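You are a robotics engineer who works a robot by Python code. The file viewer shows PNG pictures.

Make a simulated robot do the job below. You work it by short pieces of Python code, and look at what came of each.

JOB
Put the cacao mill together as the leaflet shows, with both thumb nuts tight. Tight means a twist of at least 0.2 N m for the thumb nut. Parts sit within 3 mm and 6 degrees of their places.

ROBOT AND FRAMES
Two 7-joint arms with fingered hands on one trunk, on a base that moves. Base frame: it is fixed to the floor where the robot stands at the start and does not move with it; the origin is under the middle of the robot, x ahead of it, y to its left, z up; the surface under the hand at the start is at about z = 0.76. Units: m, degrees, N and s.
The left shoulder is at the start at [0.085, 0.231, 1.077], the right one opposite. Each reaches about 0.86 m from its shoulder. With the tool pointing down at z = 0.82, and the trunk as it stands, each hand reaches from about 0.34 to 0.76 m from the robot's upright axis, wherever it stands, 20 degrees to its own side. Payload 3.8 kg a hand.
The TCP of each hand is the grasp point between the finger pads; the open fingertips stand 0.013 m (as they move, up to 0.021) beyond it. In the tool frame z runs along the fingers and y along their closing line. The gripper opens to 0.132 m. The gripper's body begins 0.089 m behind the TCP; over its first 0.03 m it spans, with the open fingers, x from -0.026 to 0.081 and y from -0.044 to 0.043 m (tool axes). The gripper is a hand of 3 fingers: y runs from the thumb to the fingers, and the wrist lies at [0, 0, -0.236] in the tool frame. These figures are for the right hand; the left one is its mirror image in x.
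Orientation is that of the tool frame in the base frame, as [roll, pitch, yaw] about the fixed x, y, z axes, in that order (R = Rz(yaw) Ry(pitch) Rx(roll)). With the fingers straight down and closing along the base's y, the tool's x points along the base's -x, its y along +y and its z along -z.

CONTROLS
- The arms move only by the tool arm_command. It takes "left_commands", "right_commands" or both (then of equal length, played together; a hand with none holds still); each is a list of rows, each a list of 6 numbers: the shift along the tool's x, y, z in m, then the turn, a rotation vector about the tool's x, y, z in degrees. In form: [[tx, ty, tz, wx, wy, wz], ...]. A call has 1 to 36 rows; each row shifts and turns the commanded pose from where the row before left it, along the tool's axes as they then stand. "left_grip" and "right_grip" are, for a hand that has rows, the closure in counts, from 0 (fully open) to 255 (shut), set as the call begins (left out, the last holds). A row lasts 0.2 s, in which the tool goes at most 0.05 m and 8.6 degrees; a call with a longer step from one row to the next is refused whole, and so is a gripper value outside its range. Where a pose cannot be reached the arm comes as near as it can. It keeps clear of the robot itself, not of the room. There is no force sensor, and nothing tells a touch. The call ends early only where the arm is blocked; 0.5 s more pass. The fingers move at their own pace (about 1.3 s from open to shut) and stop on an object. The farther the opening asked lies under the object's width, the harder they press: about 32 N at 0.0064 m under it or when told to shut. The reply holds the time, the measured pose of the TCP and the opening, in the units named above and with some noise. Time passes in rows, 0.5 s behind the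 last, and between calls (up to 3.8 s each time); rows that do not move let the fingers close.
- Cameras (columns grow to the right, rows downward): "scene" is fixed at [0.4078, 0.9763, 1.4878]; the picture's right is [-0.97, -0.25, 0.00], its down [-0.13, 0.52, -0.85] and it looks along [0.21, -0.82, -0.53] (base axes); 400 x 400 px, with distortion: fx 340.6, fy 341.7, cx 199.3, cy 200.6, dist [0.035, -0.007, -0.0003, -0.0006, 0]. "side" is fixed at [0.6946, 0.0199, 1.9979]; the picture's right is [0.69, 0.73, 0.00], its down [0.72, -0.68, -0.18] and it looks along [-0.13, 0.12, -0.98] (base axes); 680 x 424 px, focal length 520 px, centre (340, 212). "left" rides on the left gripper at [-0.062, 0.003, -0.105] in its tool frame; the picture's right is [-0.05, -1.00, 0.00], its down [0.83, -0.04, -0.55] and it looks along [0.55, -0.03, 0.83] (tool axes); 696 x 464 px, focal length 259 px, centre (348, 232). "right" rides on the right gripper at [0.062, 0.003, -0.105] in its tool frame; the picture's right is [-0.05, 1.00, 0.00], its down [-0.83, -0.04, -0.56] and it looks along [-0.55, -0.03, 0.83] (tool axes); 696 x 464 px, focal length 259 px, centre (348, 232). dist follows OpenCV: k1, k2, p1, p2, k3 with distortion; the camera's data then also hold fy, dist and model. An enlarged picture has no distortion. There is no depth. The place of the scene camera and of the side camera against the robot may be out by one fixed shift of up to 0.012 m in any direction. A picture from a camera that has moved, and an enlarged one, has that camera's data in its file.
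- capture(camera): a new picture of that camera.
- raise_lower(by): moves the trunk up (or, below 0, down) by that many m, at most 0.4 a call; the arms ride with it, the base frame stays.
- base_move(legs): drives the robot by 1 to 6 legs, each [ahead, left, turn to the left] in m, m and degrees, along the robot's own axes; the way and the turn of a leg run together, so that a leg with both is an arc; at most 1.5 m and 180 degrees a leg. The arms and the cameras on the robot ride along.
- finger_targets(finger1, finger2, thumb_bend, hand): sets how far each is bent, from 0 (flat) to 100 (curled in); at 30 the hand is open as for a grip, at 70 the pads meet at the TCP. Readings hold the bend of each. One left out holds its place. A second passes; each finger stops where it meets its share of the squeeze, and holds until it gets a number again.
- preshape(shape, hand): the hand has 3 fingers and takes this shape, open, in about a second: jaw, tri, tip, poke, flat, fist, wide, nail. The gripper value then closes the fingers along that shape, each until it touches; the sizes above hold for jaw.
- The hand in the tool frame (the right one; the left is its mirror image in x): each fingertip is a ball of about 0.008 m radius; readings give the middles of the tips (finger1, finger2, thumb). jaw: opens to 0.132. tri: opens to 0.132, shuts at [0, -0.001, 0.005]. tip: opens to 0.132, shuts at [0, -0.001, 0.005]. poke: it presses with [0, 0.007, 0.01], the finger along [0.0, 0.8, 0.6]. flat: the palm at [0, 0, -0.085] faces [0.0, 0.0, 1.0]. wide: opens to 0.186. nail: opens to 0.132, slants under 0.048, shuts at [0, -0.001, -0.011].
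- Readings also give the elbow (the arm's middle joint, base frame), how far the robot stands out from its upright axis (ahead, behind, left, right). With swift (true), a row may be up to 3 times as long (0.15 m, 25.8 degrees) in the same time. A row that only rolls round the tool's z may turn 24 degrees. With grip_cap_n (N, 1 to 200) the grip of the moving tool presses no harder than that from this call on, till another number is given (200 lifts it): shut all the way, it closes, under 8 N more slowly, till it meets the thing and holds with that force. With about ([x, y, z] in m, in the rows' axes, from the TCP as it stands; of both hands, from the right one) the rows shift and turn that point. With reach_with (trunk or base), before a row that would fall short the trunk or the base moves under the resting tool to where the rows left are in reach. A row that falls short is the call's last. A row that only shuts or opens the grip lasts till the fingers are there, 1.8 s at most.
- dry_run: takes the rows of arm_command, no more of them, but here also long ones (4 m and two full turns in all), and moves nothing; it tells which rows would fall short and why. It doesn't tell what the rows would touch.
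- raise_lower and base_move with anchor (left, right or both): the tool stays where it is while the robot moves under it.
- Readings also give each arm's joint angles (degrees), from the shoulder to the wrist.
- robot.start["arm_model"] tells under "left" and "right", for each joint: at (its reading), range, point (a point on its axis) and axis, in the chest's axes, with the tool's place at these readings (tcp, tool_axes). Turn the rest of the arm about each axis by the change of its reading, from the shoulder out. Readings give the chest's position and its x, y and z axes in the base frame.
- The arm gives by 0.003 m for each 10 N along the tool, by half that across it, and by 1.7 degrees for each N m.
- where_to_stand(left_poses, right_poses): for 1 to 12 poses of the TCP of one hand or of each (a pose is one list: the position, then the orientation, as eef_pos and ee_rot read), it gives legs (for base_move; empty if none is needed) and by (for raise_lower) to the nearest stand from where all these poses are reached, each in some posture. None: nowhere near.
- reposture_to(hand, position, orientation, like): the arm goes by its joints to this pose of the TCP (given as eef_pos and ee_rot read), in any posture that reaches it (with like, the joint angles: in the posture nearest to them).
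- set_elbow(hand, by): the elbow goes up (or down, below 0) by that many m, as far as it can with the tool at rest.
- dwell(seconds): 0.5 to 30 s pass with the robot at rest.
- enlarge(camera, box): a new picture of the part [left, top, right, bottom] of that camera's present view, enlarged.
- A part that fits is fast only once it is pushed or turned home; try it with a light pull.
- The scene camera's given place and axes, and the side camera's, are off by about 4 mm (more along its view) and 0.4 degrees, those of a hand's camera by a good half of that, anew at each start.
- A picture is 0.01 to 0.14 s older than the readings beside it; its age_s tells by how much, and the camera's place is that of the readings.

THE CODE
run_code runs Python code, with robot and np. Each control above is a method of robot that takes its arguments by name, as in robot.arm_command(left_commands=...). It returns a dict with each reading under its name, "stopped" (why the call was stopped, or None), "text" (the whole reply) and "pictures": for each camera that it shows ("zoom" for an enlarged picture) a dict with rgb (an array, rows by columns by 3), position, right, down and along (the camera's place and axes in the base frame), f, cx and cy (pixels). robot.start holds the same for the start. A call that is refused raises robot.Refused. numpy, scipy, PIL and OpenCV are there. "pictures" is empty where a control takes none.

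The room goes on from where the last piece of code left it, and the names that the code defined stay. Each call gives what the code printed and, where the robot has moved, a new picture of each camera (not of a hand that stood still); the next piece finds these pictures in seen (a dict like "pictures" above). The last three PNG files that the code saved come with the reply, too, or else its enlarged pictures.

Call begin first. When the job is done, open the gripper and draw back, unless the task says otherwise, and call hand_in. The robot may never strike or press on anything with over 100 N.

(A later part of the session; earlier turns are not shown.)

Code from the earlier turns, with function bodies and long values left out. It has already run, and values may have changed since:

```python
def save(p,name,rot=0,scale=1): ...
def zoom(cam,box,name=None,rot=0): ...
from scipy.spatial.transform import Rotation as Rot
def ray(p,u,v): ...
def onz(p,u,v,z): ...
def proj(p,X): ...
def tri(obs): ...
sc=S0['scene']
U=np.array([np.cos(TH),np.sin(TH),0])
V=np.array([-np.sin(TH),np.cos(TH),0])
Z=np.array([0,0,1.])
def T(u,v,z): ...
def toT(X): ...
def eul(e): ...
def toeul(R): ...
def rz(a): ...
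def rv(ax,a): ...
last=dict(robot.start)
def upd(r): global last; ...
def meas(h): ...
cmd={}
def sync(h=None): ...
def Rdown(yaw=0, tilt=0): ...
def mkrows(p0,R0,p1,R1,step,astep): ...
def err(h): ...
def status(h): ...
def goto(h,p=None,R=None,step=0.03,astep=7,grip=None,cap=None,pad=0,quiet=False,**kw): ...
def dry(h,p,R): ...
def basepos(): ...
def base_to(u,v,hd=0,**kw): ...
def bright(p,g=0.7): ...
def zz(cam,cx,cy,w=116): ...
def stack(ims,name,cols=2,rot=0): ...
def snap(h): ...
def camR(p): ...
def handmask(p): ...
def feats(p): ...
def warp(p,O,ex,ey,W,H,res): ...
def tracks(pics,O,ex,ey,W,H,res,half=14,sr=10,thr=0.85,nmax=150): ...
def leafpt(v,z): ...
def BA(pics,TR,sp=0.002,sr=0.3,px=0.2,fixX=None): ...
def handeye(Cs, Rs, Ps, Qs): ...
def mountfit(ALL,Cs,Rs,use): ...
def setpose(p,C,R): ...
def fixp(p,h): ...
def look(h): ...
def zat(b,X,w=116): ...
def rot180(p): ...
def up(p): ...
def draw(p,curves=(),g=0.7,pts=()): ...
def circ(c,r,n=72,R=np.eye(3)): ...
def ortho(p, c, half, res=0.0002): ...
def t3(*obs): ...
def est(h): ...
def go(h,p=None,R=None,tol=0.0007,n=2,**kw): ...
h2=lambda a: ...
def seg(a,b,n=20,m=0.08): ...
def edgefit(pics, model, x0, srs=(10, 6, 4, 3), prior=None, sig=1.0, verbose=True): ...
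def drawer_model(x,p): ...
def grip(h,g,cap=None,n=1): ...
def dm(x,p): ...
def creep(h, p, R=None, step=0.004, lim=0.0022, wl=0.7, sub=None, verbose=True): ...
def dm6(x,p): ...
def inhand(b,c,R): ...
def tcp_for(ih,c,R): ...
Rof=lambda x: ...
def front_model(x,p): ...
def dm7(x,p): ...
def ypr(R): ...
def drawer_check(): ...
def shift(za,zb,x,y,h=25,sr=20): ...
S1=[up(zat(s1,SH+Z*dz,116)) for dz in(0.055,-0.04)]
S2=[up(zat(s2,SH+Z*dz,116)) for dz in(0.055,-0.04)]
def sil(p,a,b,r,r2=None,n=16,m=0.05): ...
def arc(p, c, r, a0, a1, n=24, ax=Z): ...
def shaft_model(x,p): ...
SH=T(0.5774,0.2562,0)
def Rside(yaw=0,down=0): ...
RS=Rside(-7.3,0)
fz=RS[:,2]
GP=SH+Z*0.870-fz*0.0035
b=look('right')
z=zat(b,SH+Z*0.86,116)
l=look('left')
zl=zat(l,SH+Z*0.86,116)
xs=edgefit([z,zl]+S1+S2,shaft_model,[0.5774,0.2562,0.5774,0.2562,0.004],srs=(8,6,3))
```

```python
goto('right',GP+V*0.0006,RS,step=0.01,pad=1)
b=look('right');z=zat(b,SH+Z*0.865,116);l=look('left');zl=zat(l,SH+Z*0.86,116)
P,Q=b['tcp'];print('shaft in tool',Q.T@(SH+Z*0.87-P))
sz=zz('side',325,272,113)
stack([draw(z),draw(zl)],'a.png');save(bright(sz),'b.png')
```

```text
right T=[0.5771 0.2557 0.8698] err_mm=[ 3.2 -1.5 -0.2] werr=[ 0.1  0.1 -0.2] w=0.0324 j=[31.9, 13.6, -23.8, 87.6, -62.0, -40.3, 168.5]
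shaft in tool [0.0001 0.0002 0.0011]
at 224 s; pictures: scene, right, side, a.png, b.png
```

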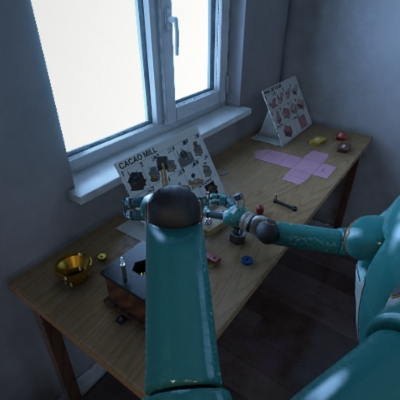

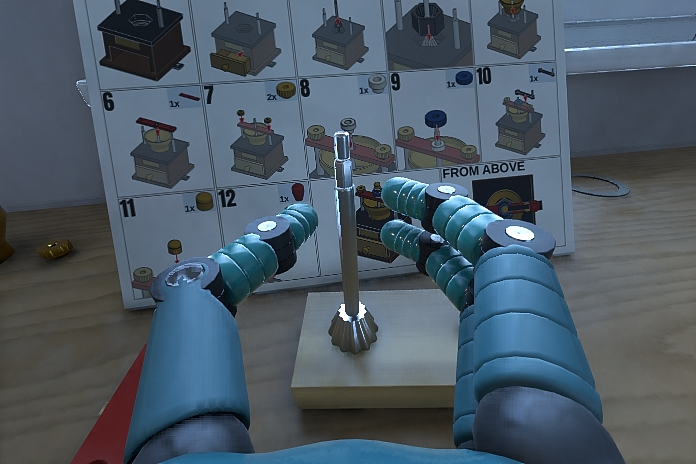

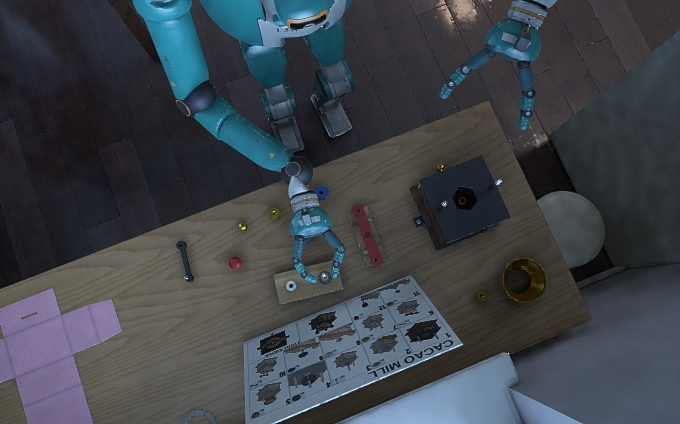

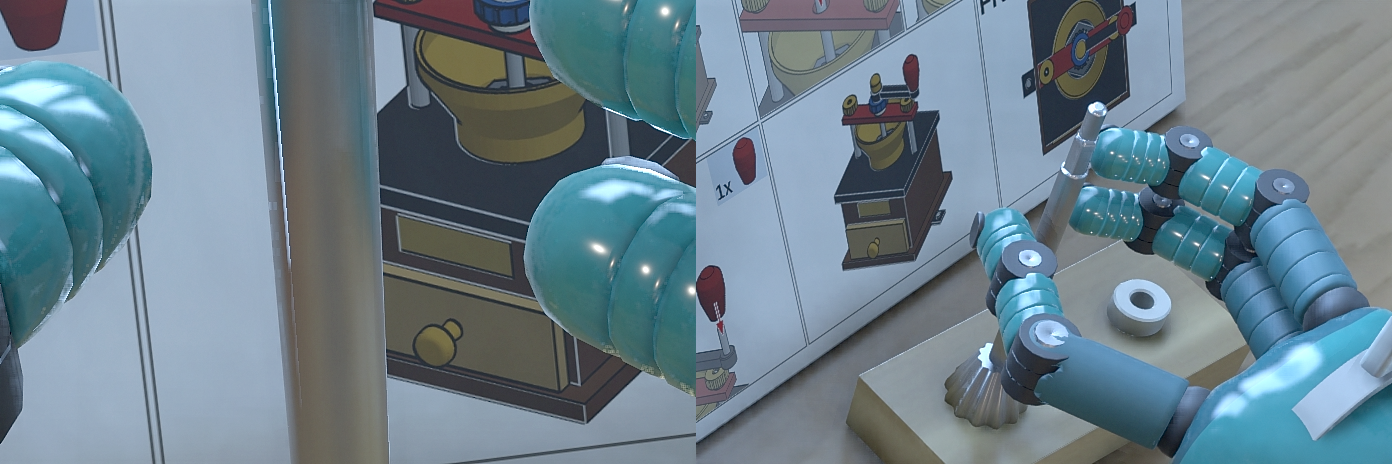

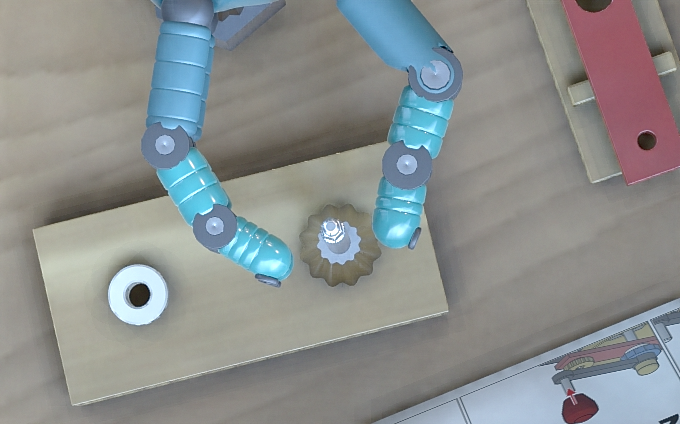

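```python
goto('right',cmd['right'][0]-fz*0.0027,RS,step=0.01,pad=1)
grip('right',225,10)
s_a=zz('side',325,272,113)
grip('right',255,10)
s_b=zz('side',325,272,113)
b=look('right');stack([bright(s_a),bright(s_b)],'b.png');save(draw(zat(b,SH+Z*0.85,250)),'a.png')
```

```text
right T=[0.5739 0.2551 0.8705] err_mm=[ 2.7 -2.5  0.5] werr=[0.  0.1 0. ] w=0.0324 j=[30.9, 12.3, -22.4, 88.2, -62.6, -39.1, 167.1]
grip 225 w 0.016 [65.0, 65.0, 65.0] [[0.0115, 0.0155, 0.0049], [-0.0116, 0.0165, 0.0046], [0.0001, -0.0176, 0.0037]] None
grip 255 w 0.0042 [69.0, 69.0, 68.0] [[0.0118, 0.01, 0.0063], [-0.0118, 0.0097, 0.0046], [-0.0009, -0.0109, 0.0037]] None
at 228 s; pictures: scene, right, side, b.png, a.png
```

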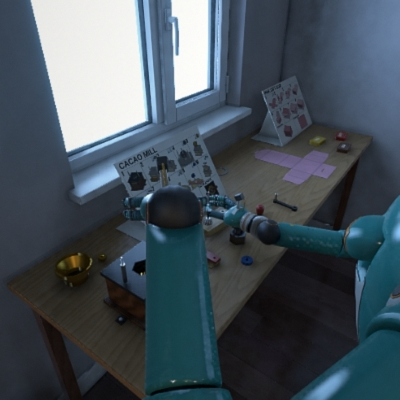

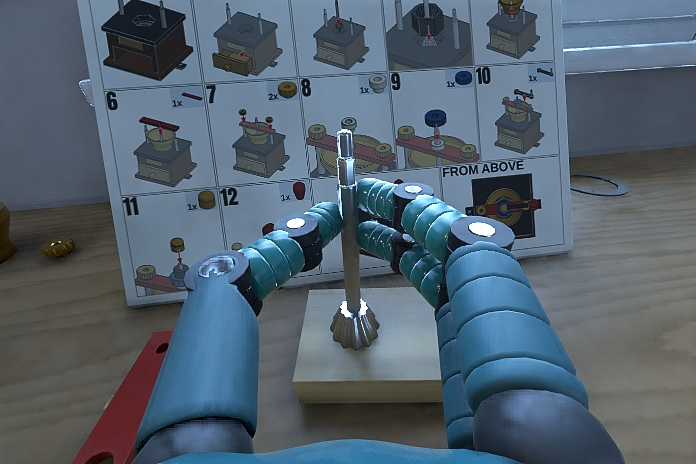

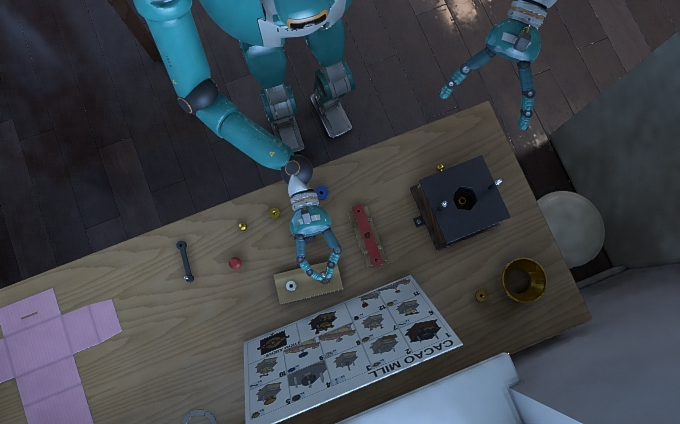

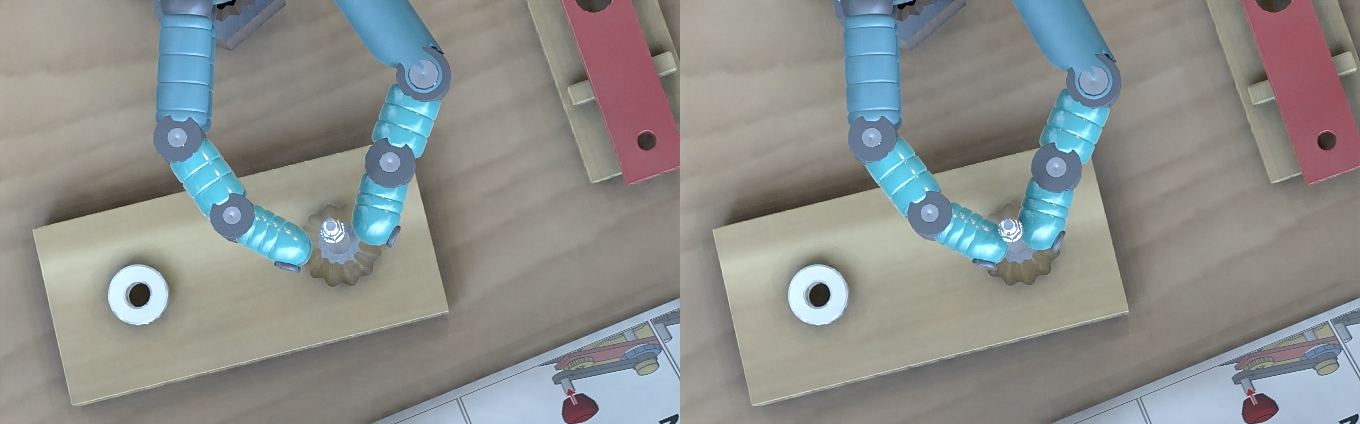

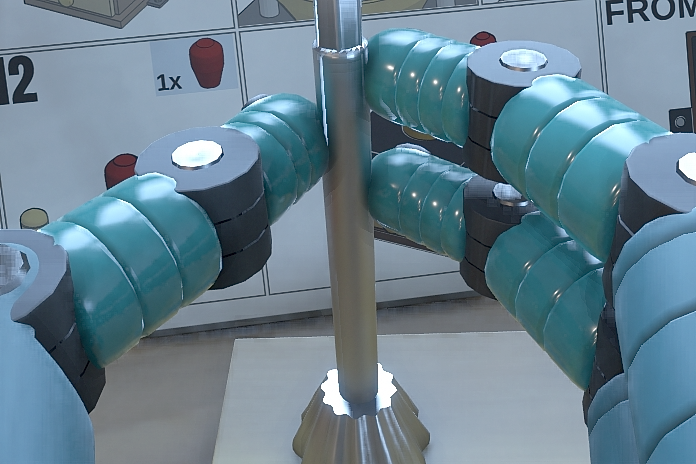

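```python
ok=creep('right',cmd['right'][0]+Z*0.008,step=0.004)
b=look('right');za=zat(b,SH+Z*0.85,250)
if ok: goto('right',cmd['right'][0]+Z*0.035,step=0.006)
b=look('right');zb=zat(b,SH+Z*0.88,250);l=look('left');zl=zat(l,SH+Z*0.87,116)
stack([draw(za),draw(zb),draw(zl)],'a.png')
```

```text
[0.5728 0.2574 0.8742] lag=[0.3 1.  0.2] w=[-0.03 -0.06  0.02] wid=0.0042
  [0.5726 0.2581 0.8765] lag=[ 0.2  1.8 -1.5] w=[0.11 0.12 0.03] wid=0.0042
CONTACT?
at 229 s; pictures: scene, right, side, a.png
```

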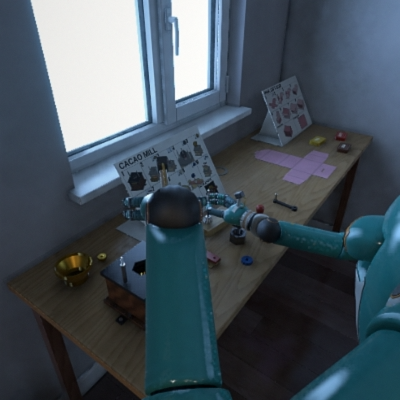

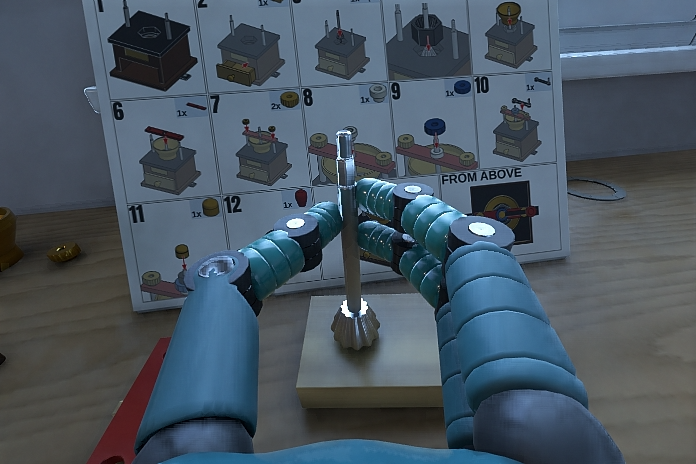

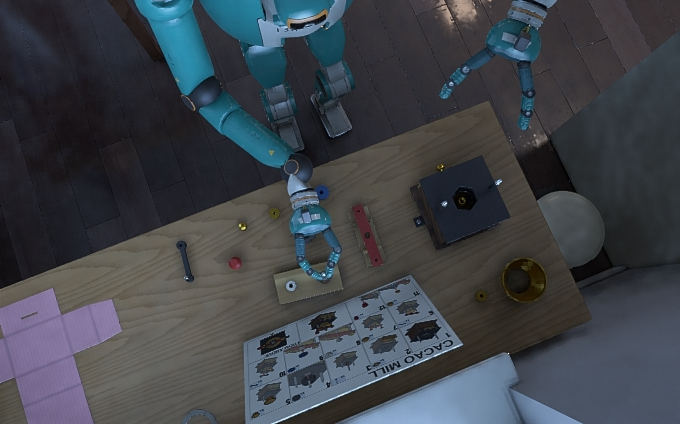

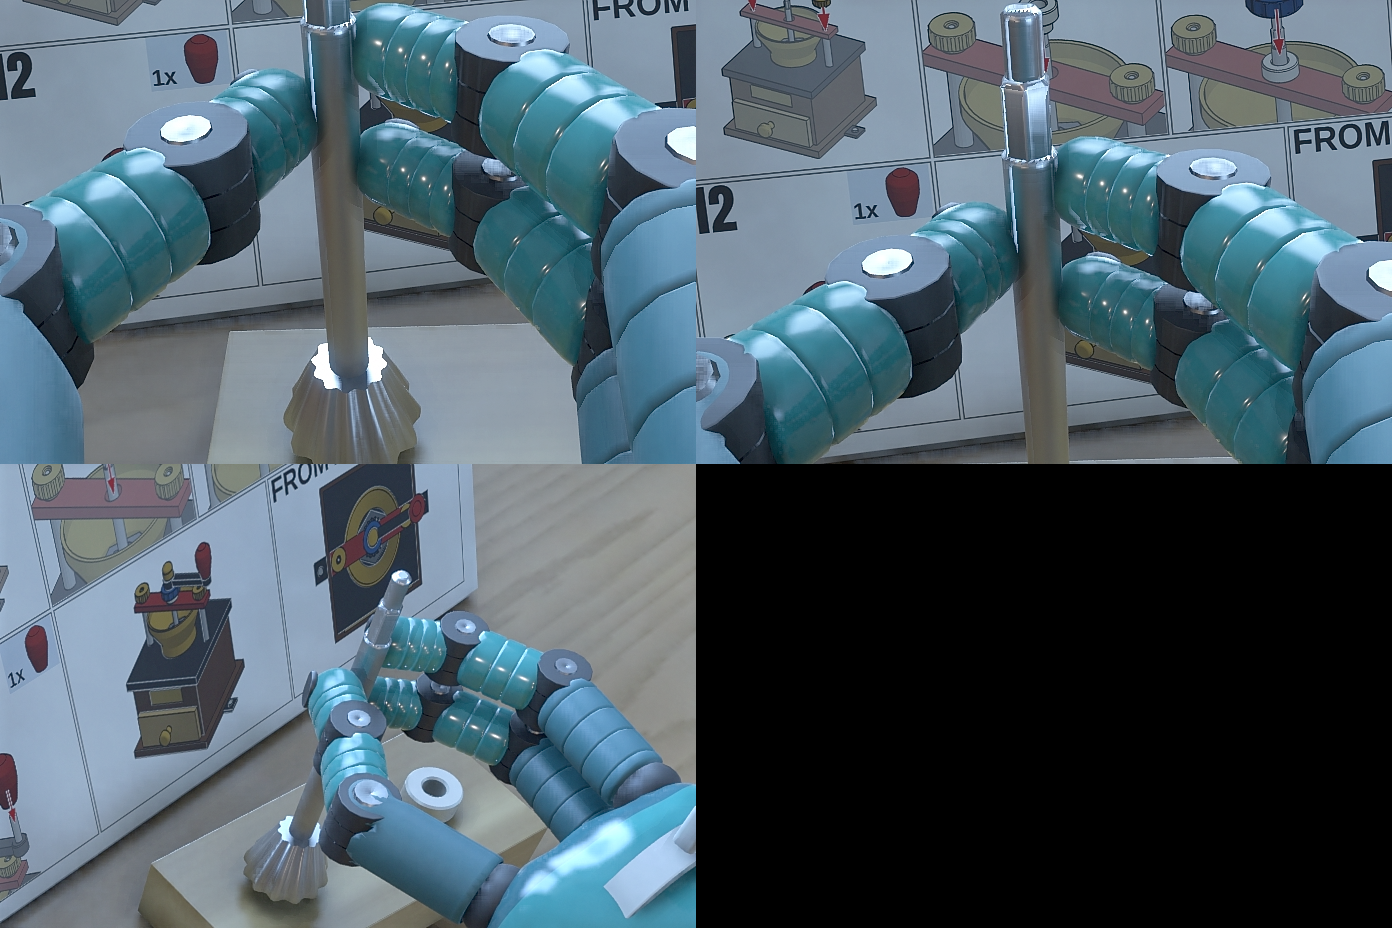

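```python
goto('right',cmd['right'][0]+Z*0.03,step=0.005)
goto('right',cmd['right'][0]+Z*0.12,step=0.02)
b=look('right');l=look('left');P,Q=b['tcp'];print(toT(P),toT(last['right_elbow']))
zl=zat(l,P-Z*0.04,170);zb=zat(b,P-Z*0.03,300)
stack([draw(zl),draw(zb)],'a.png');save(bright(zz('scene',*proj(sc,P-Z*0.03),67)),'b.png')
```

```text
right T=[0.5727 0.2569 0.9076] err_mm=[ 1.5 -0.7 -0.4] werr=[ 0.   0.1 -0.1] w=0.0042 j=[30.3, 7.9, -16.5, 94.4, -55.1, -37.5, 152.3]
right T=[0.5732 0.2581 1.0293] err_mm=[2.  0.5 1.3] werr=[-0.3 -0.   0.3] w=0.0042 j=[39.1, 13.0, -16.4, 108.2, -35.0, -53.5, 133.6]
[0.573  0.2585 1.0283] [0.1259 0.1424 0.8811]
at 232 s; pictures: scene, right, side, a.png, b.png
```

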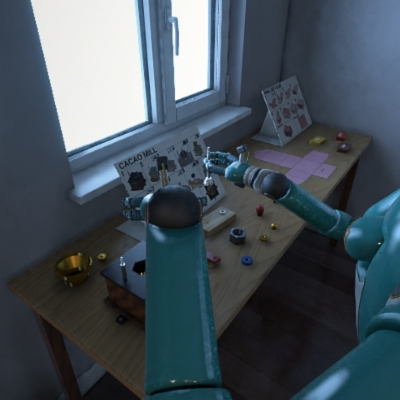

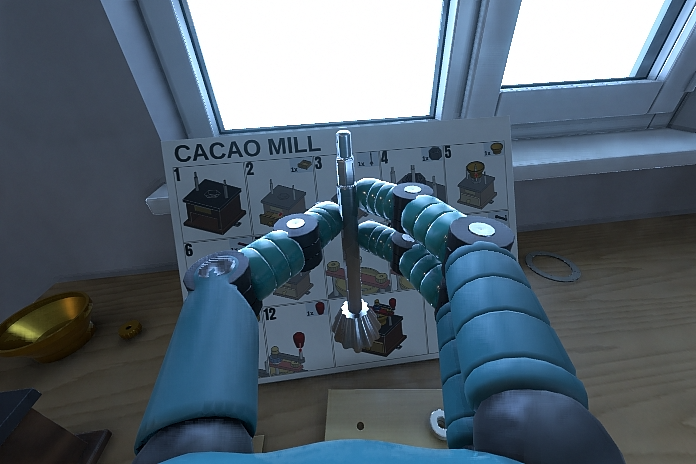

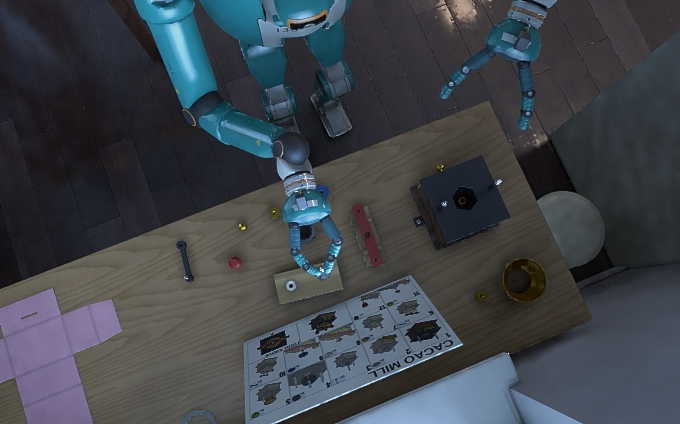

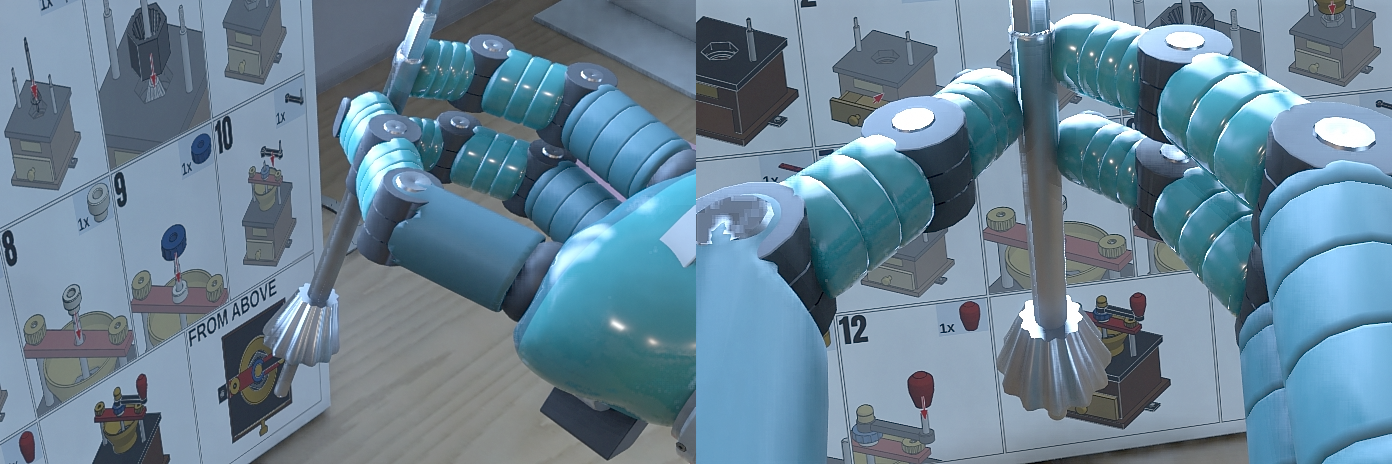

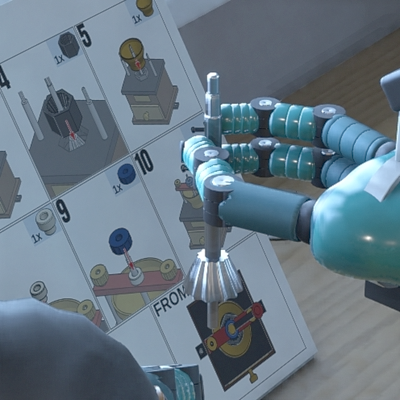

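```python
MC=T(0.5360,0.6097,0)
goto('right',T(0.55,0.30,1.085),Rside(0,0),step=0.02)
base_to(-0.10,0.66)
print(status('right'),status('left'),toT(last['left_elbow']))
print(dry('right',MC+Z*1.085-U*0.004,Rside(0,0)))
print(dry('left',T(0.47,0.775,1.03),Rdown(-55,70)))
```

```text
right T=[0.5499 0.2988 1.0866] err_mm=[-0.1 -1.2  1.6] werr=[-0.3  0.3  0.2] w=0.0041 j=[43.6, 14.0, -18.0, 116.3, -24.3, -61.1, 125.8]
base [-0.104  0.664  0.3  ] None
right T=[0.5295 0.5443 1.0852] err_mm=[0. 0. 0.] werr=[0. 0. 0.] w=0.0041 j=[43.6, 14.0, -18.0, 116.2, -24.4, -61.0, 125.8] left T=[0.3995 0.8779 1.1196] err_mm=[0. 0. 0.] werr=[0. 0. 0.] w=0.132 j=[40.9, 81.2, -4.5, 123.3, -88.6, 51.2, -85.1] [0.0456 1.2069 1.1293]
every row is in reach
right fingertips at the last pose, as now bent (base frame): [[0.716, 0.367, 1.097], [0.715, 0.366, 1.073], [0.722, 0.387, 1.085]]
every row is in reach
left fingertips at the last pose, as now bent (base frame): [[0.792, 0.563, 1.041], [0.79, 0.571, 1.018], [0.646, 0.532, 1.03]]
at 236 s; pictures: scene, right, left, side
```

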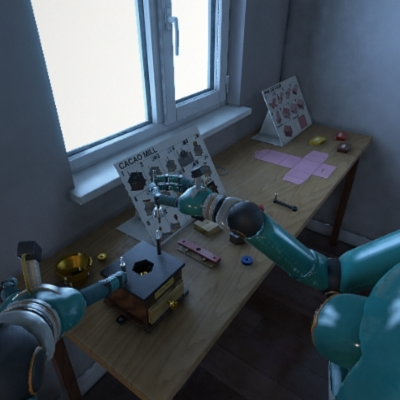

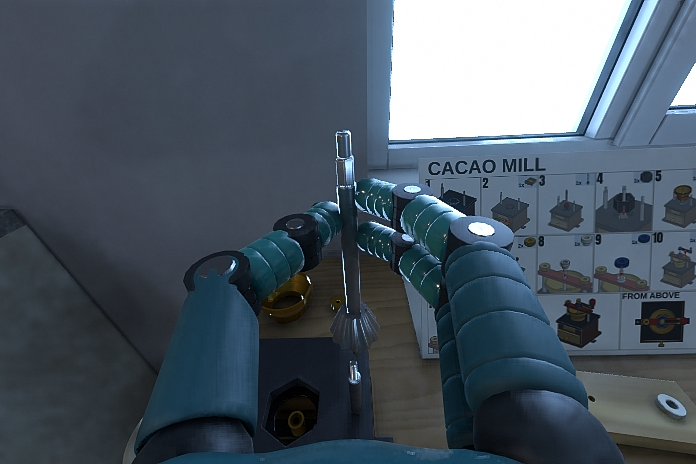

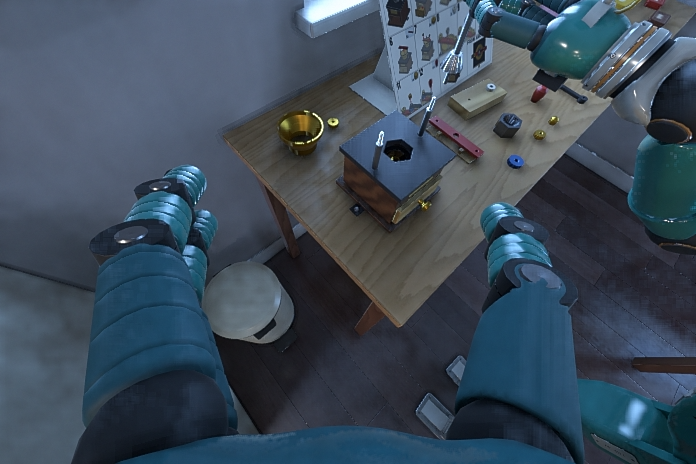

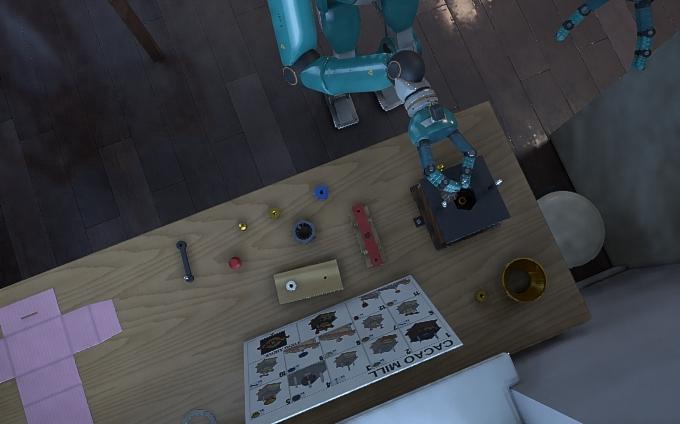

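```python
go('right',MC+Z*1.085-U*0.004,Rside(0,0),step=0.02)
t=dry('left',T(0.51,0.775,1.03),Rdown(-62,62));print(t)
if t.startswith('every'): go('left',T(0.51,0.775,1.03),Rdown(-62,62),step=0.03,n=0)
print(toT(last['left_elbow']))
go('right',MC+Z*1.0-U*0.004,Rside(0,0),step=0.015)
b=look('right');l=look('left')
R1=zat(b,MC+Z*0.92,170);L1=zat(l,MC+Z*0.90,150)
save(draw(R1,g=.55),'a.png',scale=1.5);save(draw(L1,g=.55),'b.png',scale=1.5)
```

```text
right at [0.5334 0.611  1.0849] e=[ 1.4  1.3 -0.1] w=[-0.12  0.2   0.24] wid=0.0041 j=[48.1, 6.1, -22.9, 109.4, -33.1, -62.3, 128.4]
every row is in reach
left fingertips at the last pose, as now bent (base frame): [[0.83, 0.538, 1.039], [0.828, 0.55, 1.018], [0.681, 0.527, 1.029]]
left at [0.5108 0.7752 1.0297] e=[ 0.8  0.2 -0.3] w=[-0.33 -0.02  0.12] wid=0.132 j=[60.0, 52.0, -25.9, 91.6, -85.4, 54.6, -120.1]
[0.1694 1.106  1.0472]
right at [0.5317 0.609  0.9998] e=[-0.3 -0.7 -0.2] w=[ 0.1  -0.03  0.26] wid=0.0041 j=[38.8, 5.4, -25.4, 103.5, -43.1, -50.9, 138.6]
at 245 s; pictures: scene, right, left, side, a.png, b.png
```

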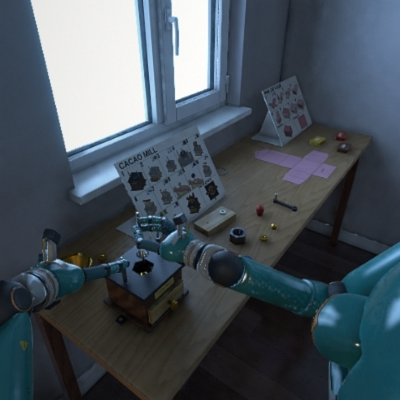

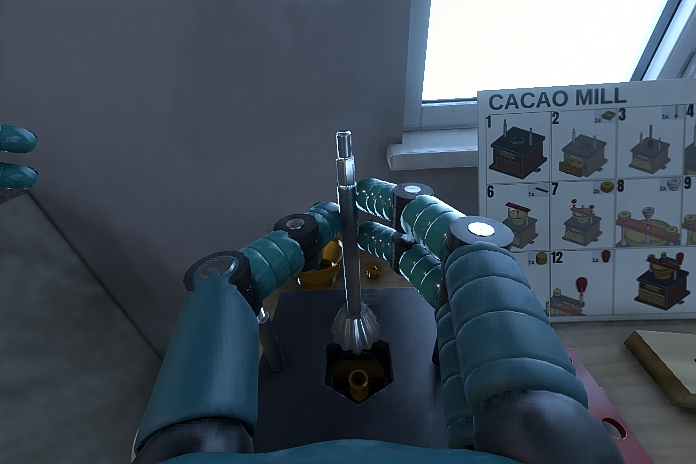

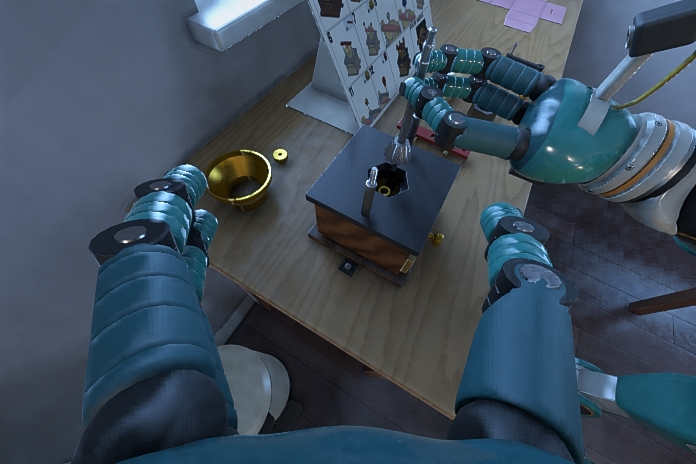

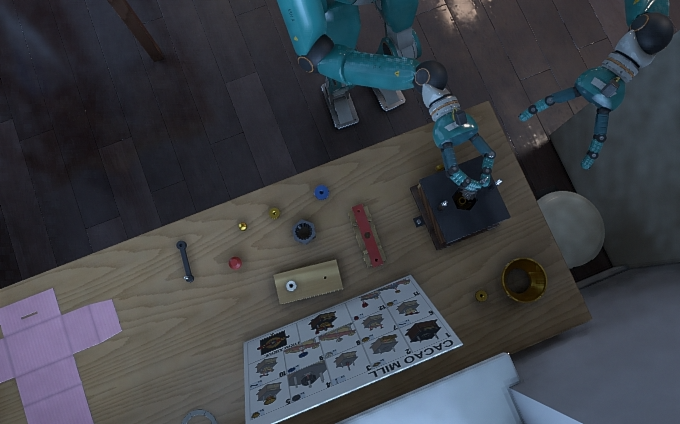

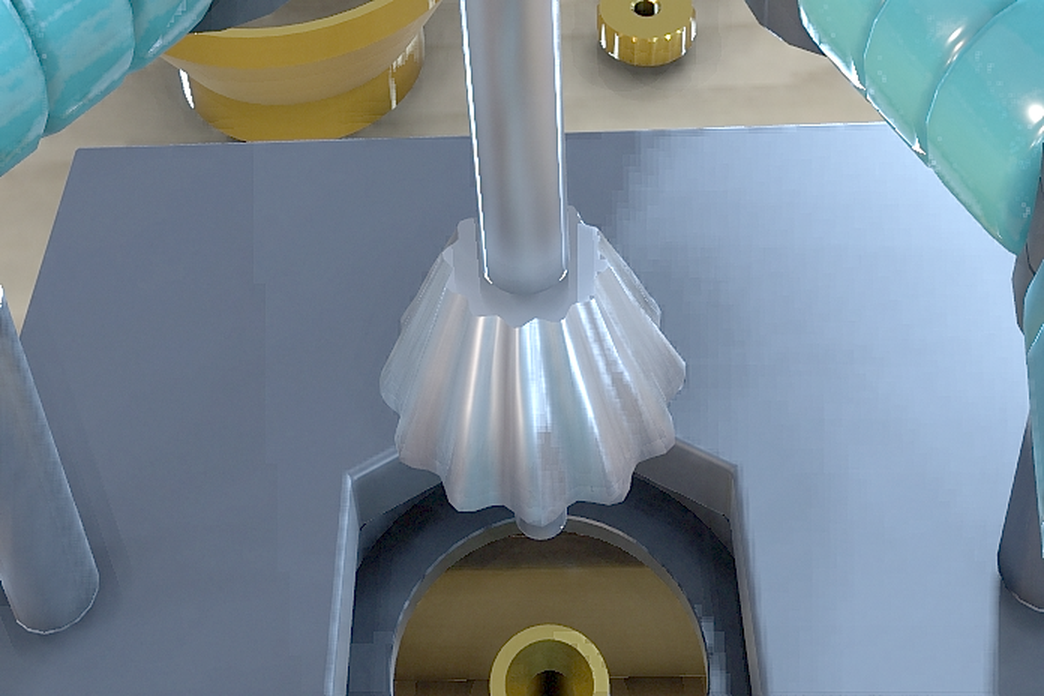

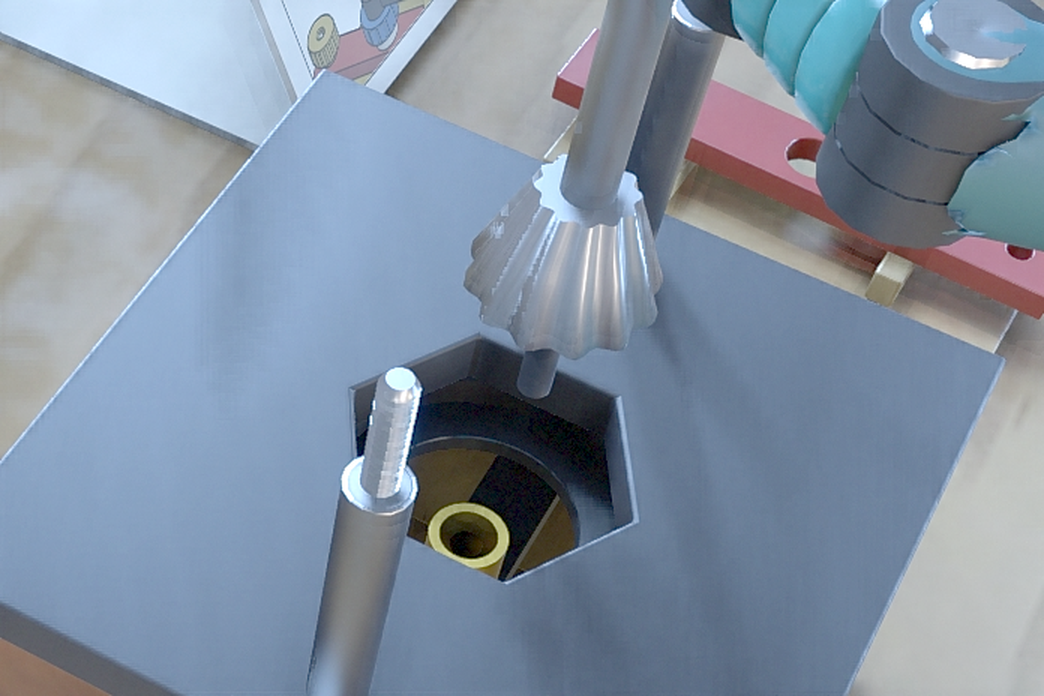

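```python
hs=lambda a,s:((a[0]+.5)/s-.5,(a[1]+.5)/s-.5)
for n,a,c in [('pin',(541,518),(534,385)),('bearing',(549,678),(468,537)),('cone top',(526,263),(589,187))]: print(n,t3((R1,*hs(a,1.5)),(L1,*hs(c,1.5))))
R2=zat(b,MC+Z*1.03,116);L2=zat(l,MC+Z*1.03,116)
stack([draw(R2,pts=[MC+Z*1.0396]),draw(L2,pts=[MC+Z*1.0396])],'a.png')
```

```text
pin (array([0.5328, 0.6093, 0.893 ]), [0.0007, 0.0007])
bearing (array([0.5372, 0.6098, 0.8475]), [0.0013, 0.0013])
cone top (array([0.5332, 0.6093, 0.937 ]), [0.0004, 0.0004])
at 245 s; pictures: a.png
```

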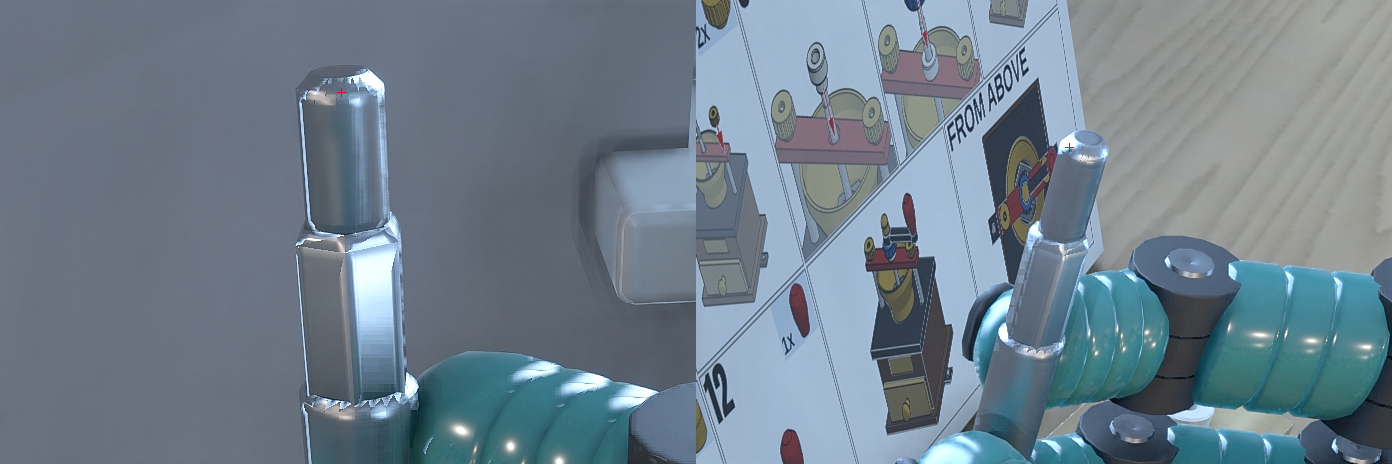

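```python
def t2(*obs):
    A=[];B=[];rs=[]
    for p,u,v in obs:
        o,d=ray(p,u,v);n=np.array([-d[1],d[0]]);n/=np.linalg.norm(n);A.append(n);B.append(n@o[:2]);rs.append((o,d))
    xy=np.linalg.lstsq(np.array(A),np.array(B),rcond=None)[0]
    zs=[o[2]+d[2]*((xy-o[:2])@d[:2])/(d[:2]@d[:2]) for o,d in rs]
    return toT(np.r_[xy,np.mean(zs)]),np.round(zs,4)
for n,a,c in [('pin',(541,518),(534,385)),('bearing',(549,678),(468,537)),('cone top',(526,263),(589,187)),('hex far r',(737,466),(479,334)),('hex far l',(343,475),None),('plate far r',(886,122),(322,71))]:
    if c: print(n,t2((R1,*hs(a,1.5)),(L1,*hs(c,1.5))))
print('top',t2((R2,337,72),(L2,1086-696,138)))
print(toT(onz(R1,*hs((549,678),1.5),0.8476)),toT(onz(L1,*hs((468,537),1.5),0.8476)))
print(last['right_ee_rot'],toeul(b['tcp'][1]))
```

```text
pin (array([0.5324, 0.6091, 0.8935]), array([0.8948, 0.8921]))
bearing (array([0.5363, 0.6093, 0.8489]), array([0.852 , 0.8458]))
cone top (array([0.533 , 0.6092, 0.9372]), array([0.9378, 0.9366]))
hex far r (array([0.5513, 0.5836, 0.8731]), array([0.8747, 0.8714]))
plate far r (array([0.6037, 0.5543, 0.8859]), array([0.8827, 0.8892]))
top (array([0.5343, 0.6098, 1.0412]), array([1.0413, 1.041 ]))
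[0.5386 0.6094 0.8476] [0.536  0.6107 0.8476]
[-63.2, -89.9, -137.6] [ -71.6685  -89.8965 -129.1751]
at 245 s; pictures: none, as the robot has not moved
```

```python
def rot_to(a,c):
    a=a/np.linalg.norm(a);c=c/np.linalg.norm(c);w=np.cross(a,c);s=np.linalg.norm(w)
    return np.eye(3) if s<1e-9 else Rot.from_rotvec(w/s*np.arctan2(s,a@c)).as_matrix()
def nudge(h,pt,to,dR=np.eye(3),P=None,**kw):
    # move the held point pt to 'to', turning by dR about it (relative to the command)
    P=est(h)[0] if P is None else P
    p0,R0=cmd[h];kw.setdefault('step',0.005);kw.setdefault('pad',1)
    return goto(h,p0+(to+dR@(P-pt))-P,dR@R0,**kw)
pin=T(0.5324,0.6091,0.8935);top=T(0.5343,0.6098,1.0412)
nudge('right',pin,T(0.5363,0.6093,0.868),rot_to(top-pin,Z))
b=look('right');l=look('left')
R1=zat(b,MC+Z*0.875,116);L1=zat(l,MC+Z*0.875,116)
ax=[np.array([MC+Z*0.8476,MC+Z*0.96])]
stack([draw(R1,ax,g=.55),draw(L1,ax,g=.55)],'a.png')
```

```text
right T=[0.5348 0.6085 0.9751] err_mm=[ 0.3 -0.9  0.6] werr=[0.2 0.2 0.3] w=0.0041 j=[36.9, 5.1, -25.6, 100.1, -47.3, -46.8, 143.4]
at 247 s; pictures: scene, right, side, a.png
```

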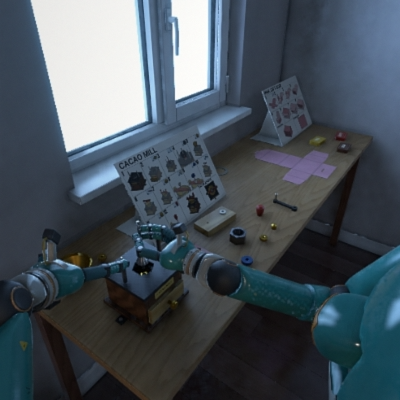

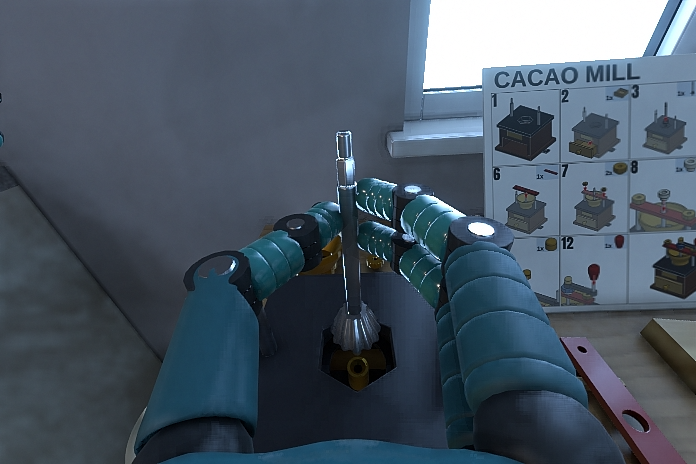

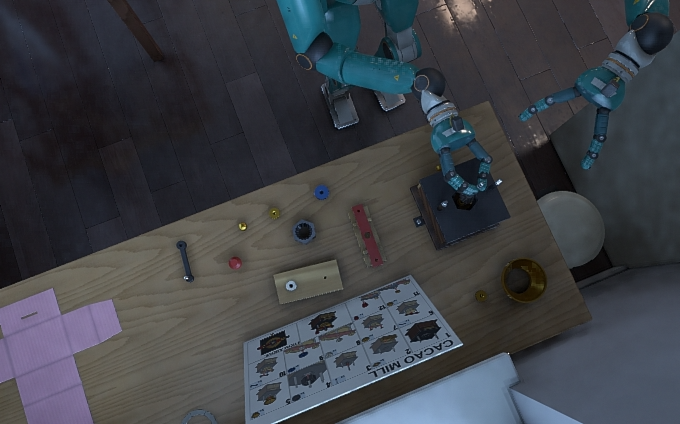

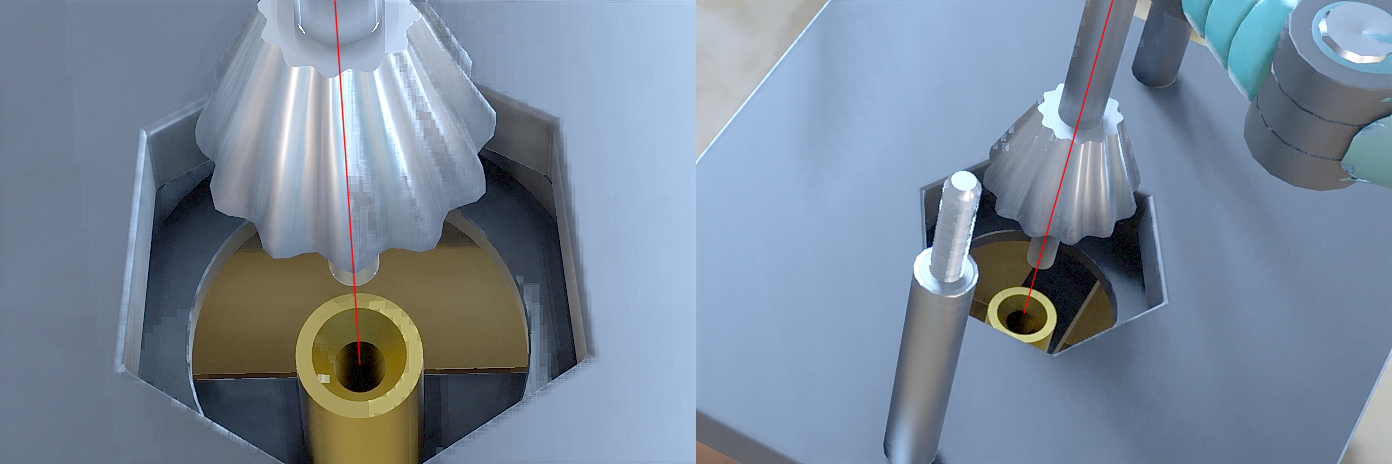

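```python
goto('right',cmd['right'][0]+U*0.0005+V*0.0001-Z*0.016,step=0.005,pad=1)
b=look('right');l=look('left');ims=[draw(zat(b,MC+Z*0.875,116),ax,g=.55),draw(zat(l,MC+Z*0.875,116),ax,g=.55)]
ok=creep('right',cmd['right'][0]-Z*0.022,step=0.004,lim=0.003)
b=look('right');l=look('left');ims+=[draw(zat(b,MC+Z*0.875,116),ax,g=.55),draw(zat(l,MC+Z*0.875,116),ax,g=.55)]
stack(ims,'a.png')
```

```text
right T=[0.5342 0.6099 0.9595] err_mm=[-0.9  0.4  1. ] werr=[0.1 0.3 0.3] w=0.0041 j=[36.1, 5.0, -26.1, 97.9, -50.0, -45.1, 146.6]
  [0.5342 0.6096 0.9545] lag=[-0.2 -0.1 -0.7] w=[-0.01  0.01  0.02] wid=0.0041
  [0.5351 0.6089 0.952 ] lag=[ 0.7 -0.9  0.4] w=[ 0.09  0.02 -0.04] wid=0.0042
  [0.534  0.6089 0.9477] lag=[-0.4 -0.8 -0.2] w=[ 0.07 -0.04 -0.06] wid=0.0042
  [0.534  0.6082 0.9443] lag=[-0.4 -1.5  0.1] w=[ 0.1  -0.04  0.09] wid=0.0042
  [0.5337 0.6081 0.9398] lag=[-0.7 -1.6 -0.7] w=[ 0.11 -0.01 -0.04] wid=0.0042
  [0.5346 0.6076 0.9372] lag=[ 0.2 -2.1  0.3] w=[ 0.08 -0.09 -0.06] wid=0.0042
at 251 s; pictures: scene, right, side, a.png
```

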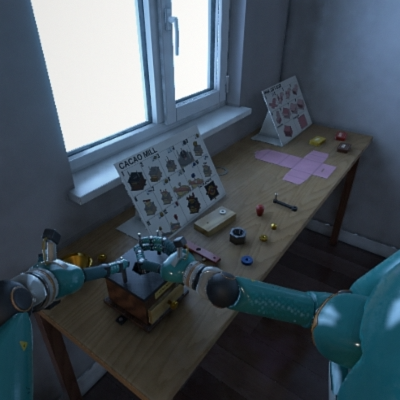

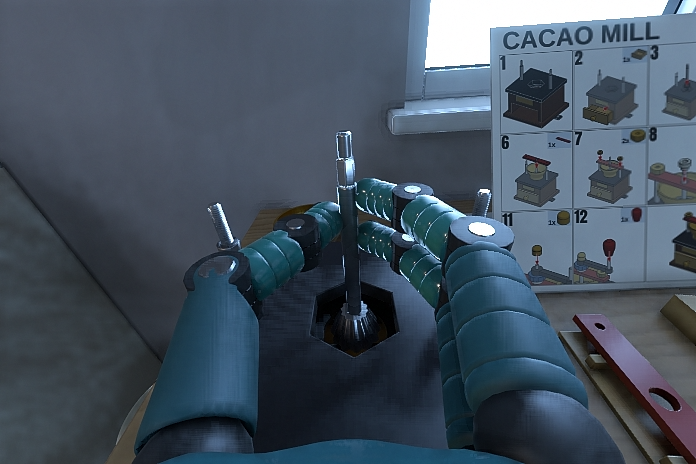

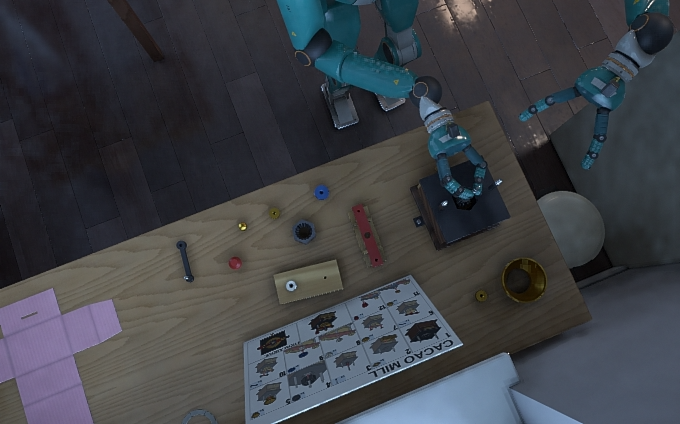

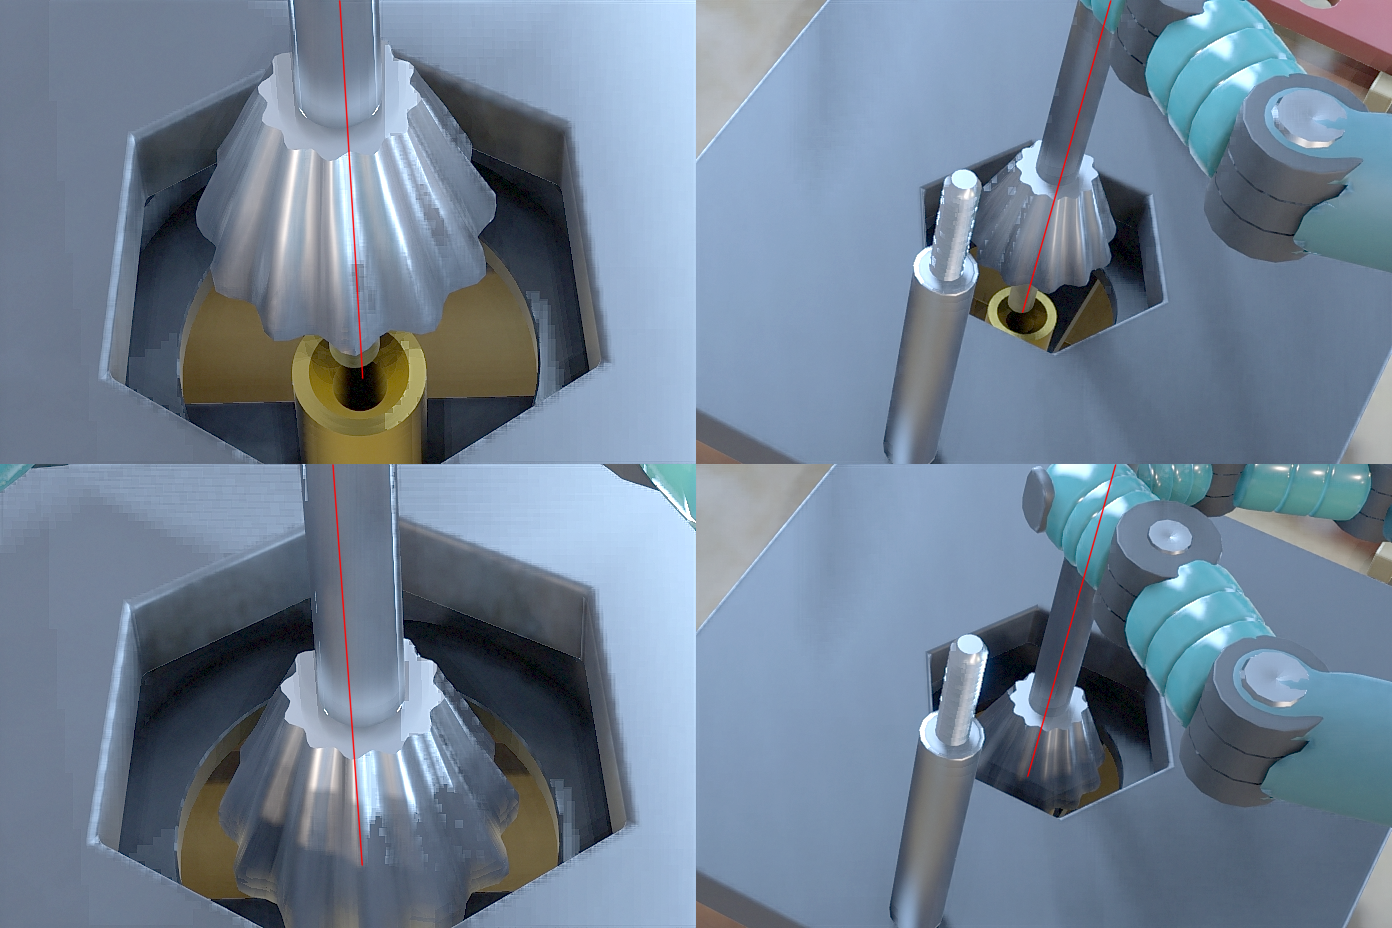

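```python
goto('right',cmd['right'][0]+V*0.0013+U*0.0003,pad=1)
def zfix(h,box):
    b=look(h);r=robot.enlarge(camera=h,box=box);p=dict(r['pictures']['zoom']);p['cx']-=0.5;p['cy']-=0.5
    for k in('position','right','down','along','tcp','hand'): p[k]=b[k]
    return p
BX=[287,115,403,192]
z0=zfix('right',BX);l=look('left');zl0=zat(l,MC+Z*0.875,116);lb=None
for i in range(4):
    goto('right',cmd['right'][0]-Z*0.002,pad=1)
    z1=zfix('right',BX);zl1=zat(look('left'),MC+Z*0.875,116)
    print('  top in hand cam',shift(z0,z1,340,120,40,30),' cone in left cam',shift(zl0,zl1,355,237,35,30),'stud',shift(zl0,zl1,262,200,35,30))
stack([draw(z1),draw(zl1,ax)],'a.png')
```

```text
right T=[0.5349 0.6085 0.937 ] err_mm=[-0.4 -2.3  0.5] werr=[0.2 0.2 0.3] w=0.0042 j=[34.5, 4.0, -25.8, 95.1, -54.1, -42.2, 150.3]
right T=[0.5343 0.6117 0.9369] err_mm=[-1.   0.9  2.4] werr=[0.2 0.2 0.3] w=0.0043 j=[34.6, 3.9, -25.8, 94.7, -54.5, -42.0, 150.5]
  top in hand cam [-7.21 -3.28  0.93]  cone in left cam [-1.77  2.53  0.98] stud [-0.75  0.84  0.94]
right T=[0.5341 0.6115 0.9365] err_mm=[-1.2  0.7  4. ] werr=[0.2 0.  0.4] w=0.0043 j=[34.5, 3.9, -25.8, 94.6, -54.7, -41.8, 150.8]
  top in hand cam [-6.1  -9.22  0.96]  cone in left cam [-2.17  1.49  0.98] stud [-1.86 -0.85  0.94]
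right T=[0.5354 0.6096 0.9369] err_mm=[ 0.1 -1.2  6.4] werr=[ 0.2 -0.1  0.3] w=0.0038 j=[34.4, 3.8, -25.8, 94.4, -55.2, -41.5, 151.2]
  top in hand cam [ -8.69 -16.28   0.94]  cone in left cam [-0.92 -1.05  0.98] stud [-1.77 -4.64  0.95]
right T=[0.5367 0.6092 0.9319] err_mm=[ 1.3 -1.6  3.4] werr=[0.2 0.1 0.4] w=0.0028 j=[34.2, 3.7, -25.6, 94.0, -55.6, -41.2, 151.7]
  top in hand cam [27.82 -7.61  0.35]  cone in left cam [13.43  3.21  0.89] stud [ 2.97 -0.93  0.97]
at 254 s; pictures: scene, right, side, a.png
```

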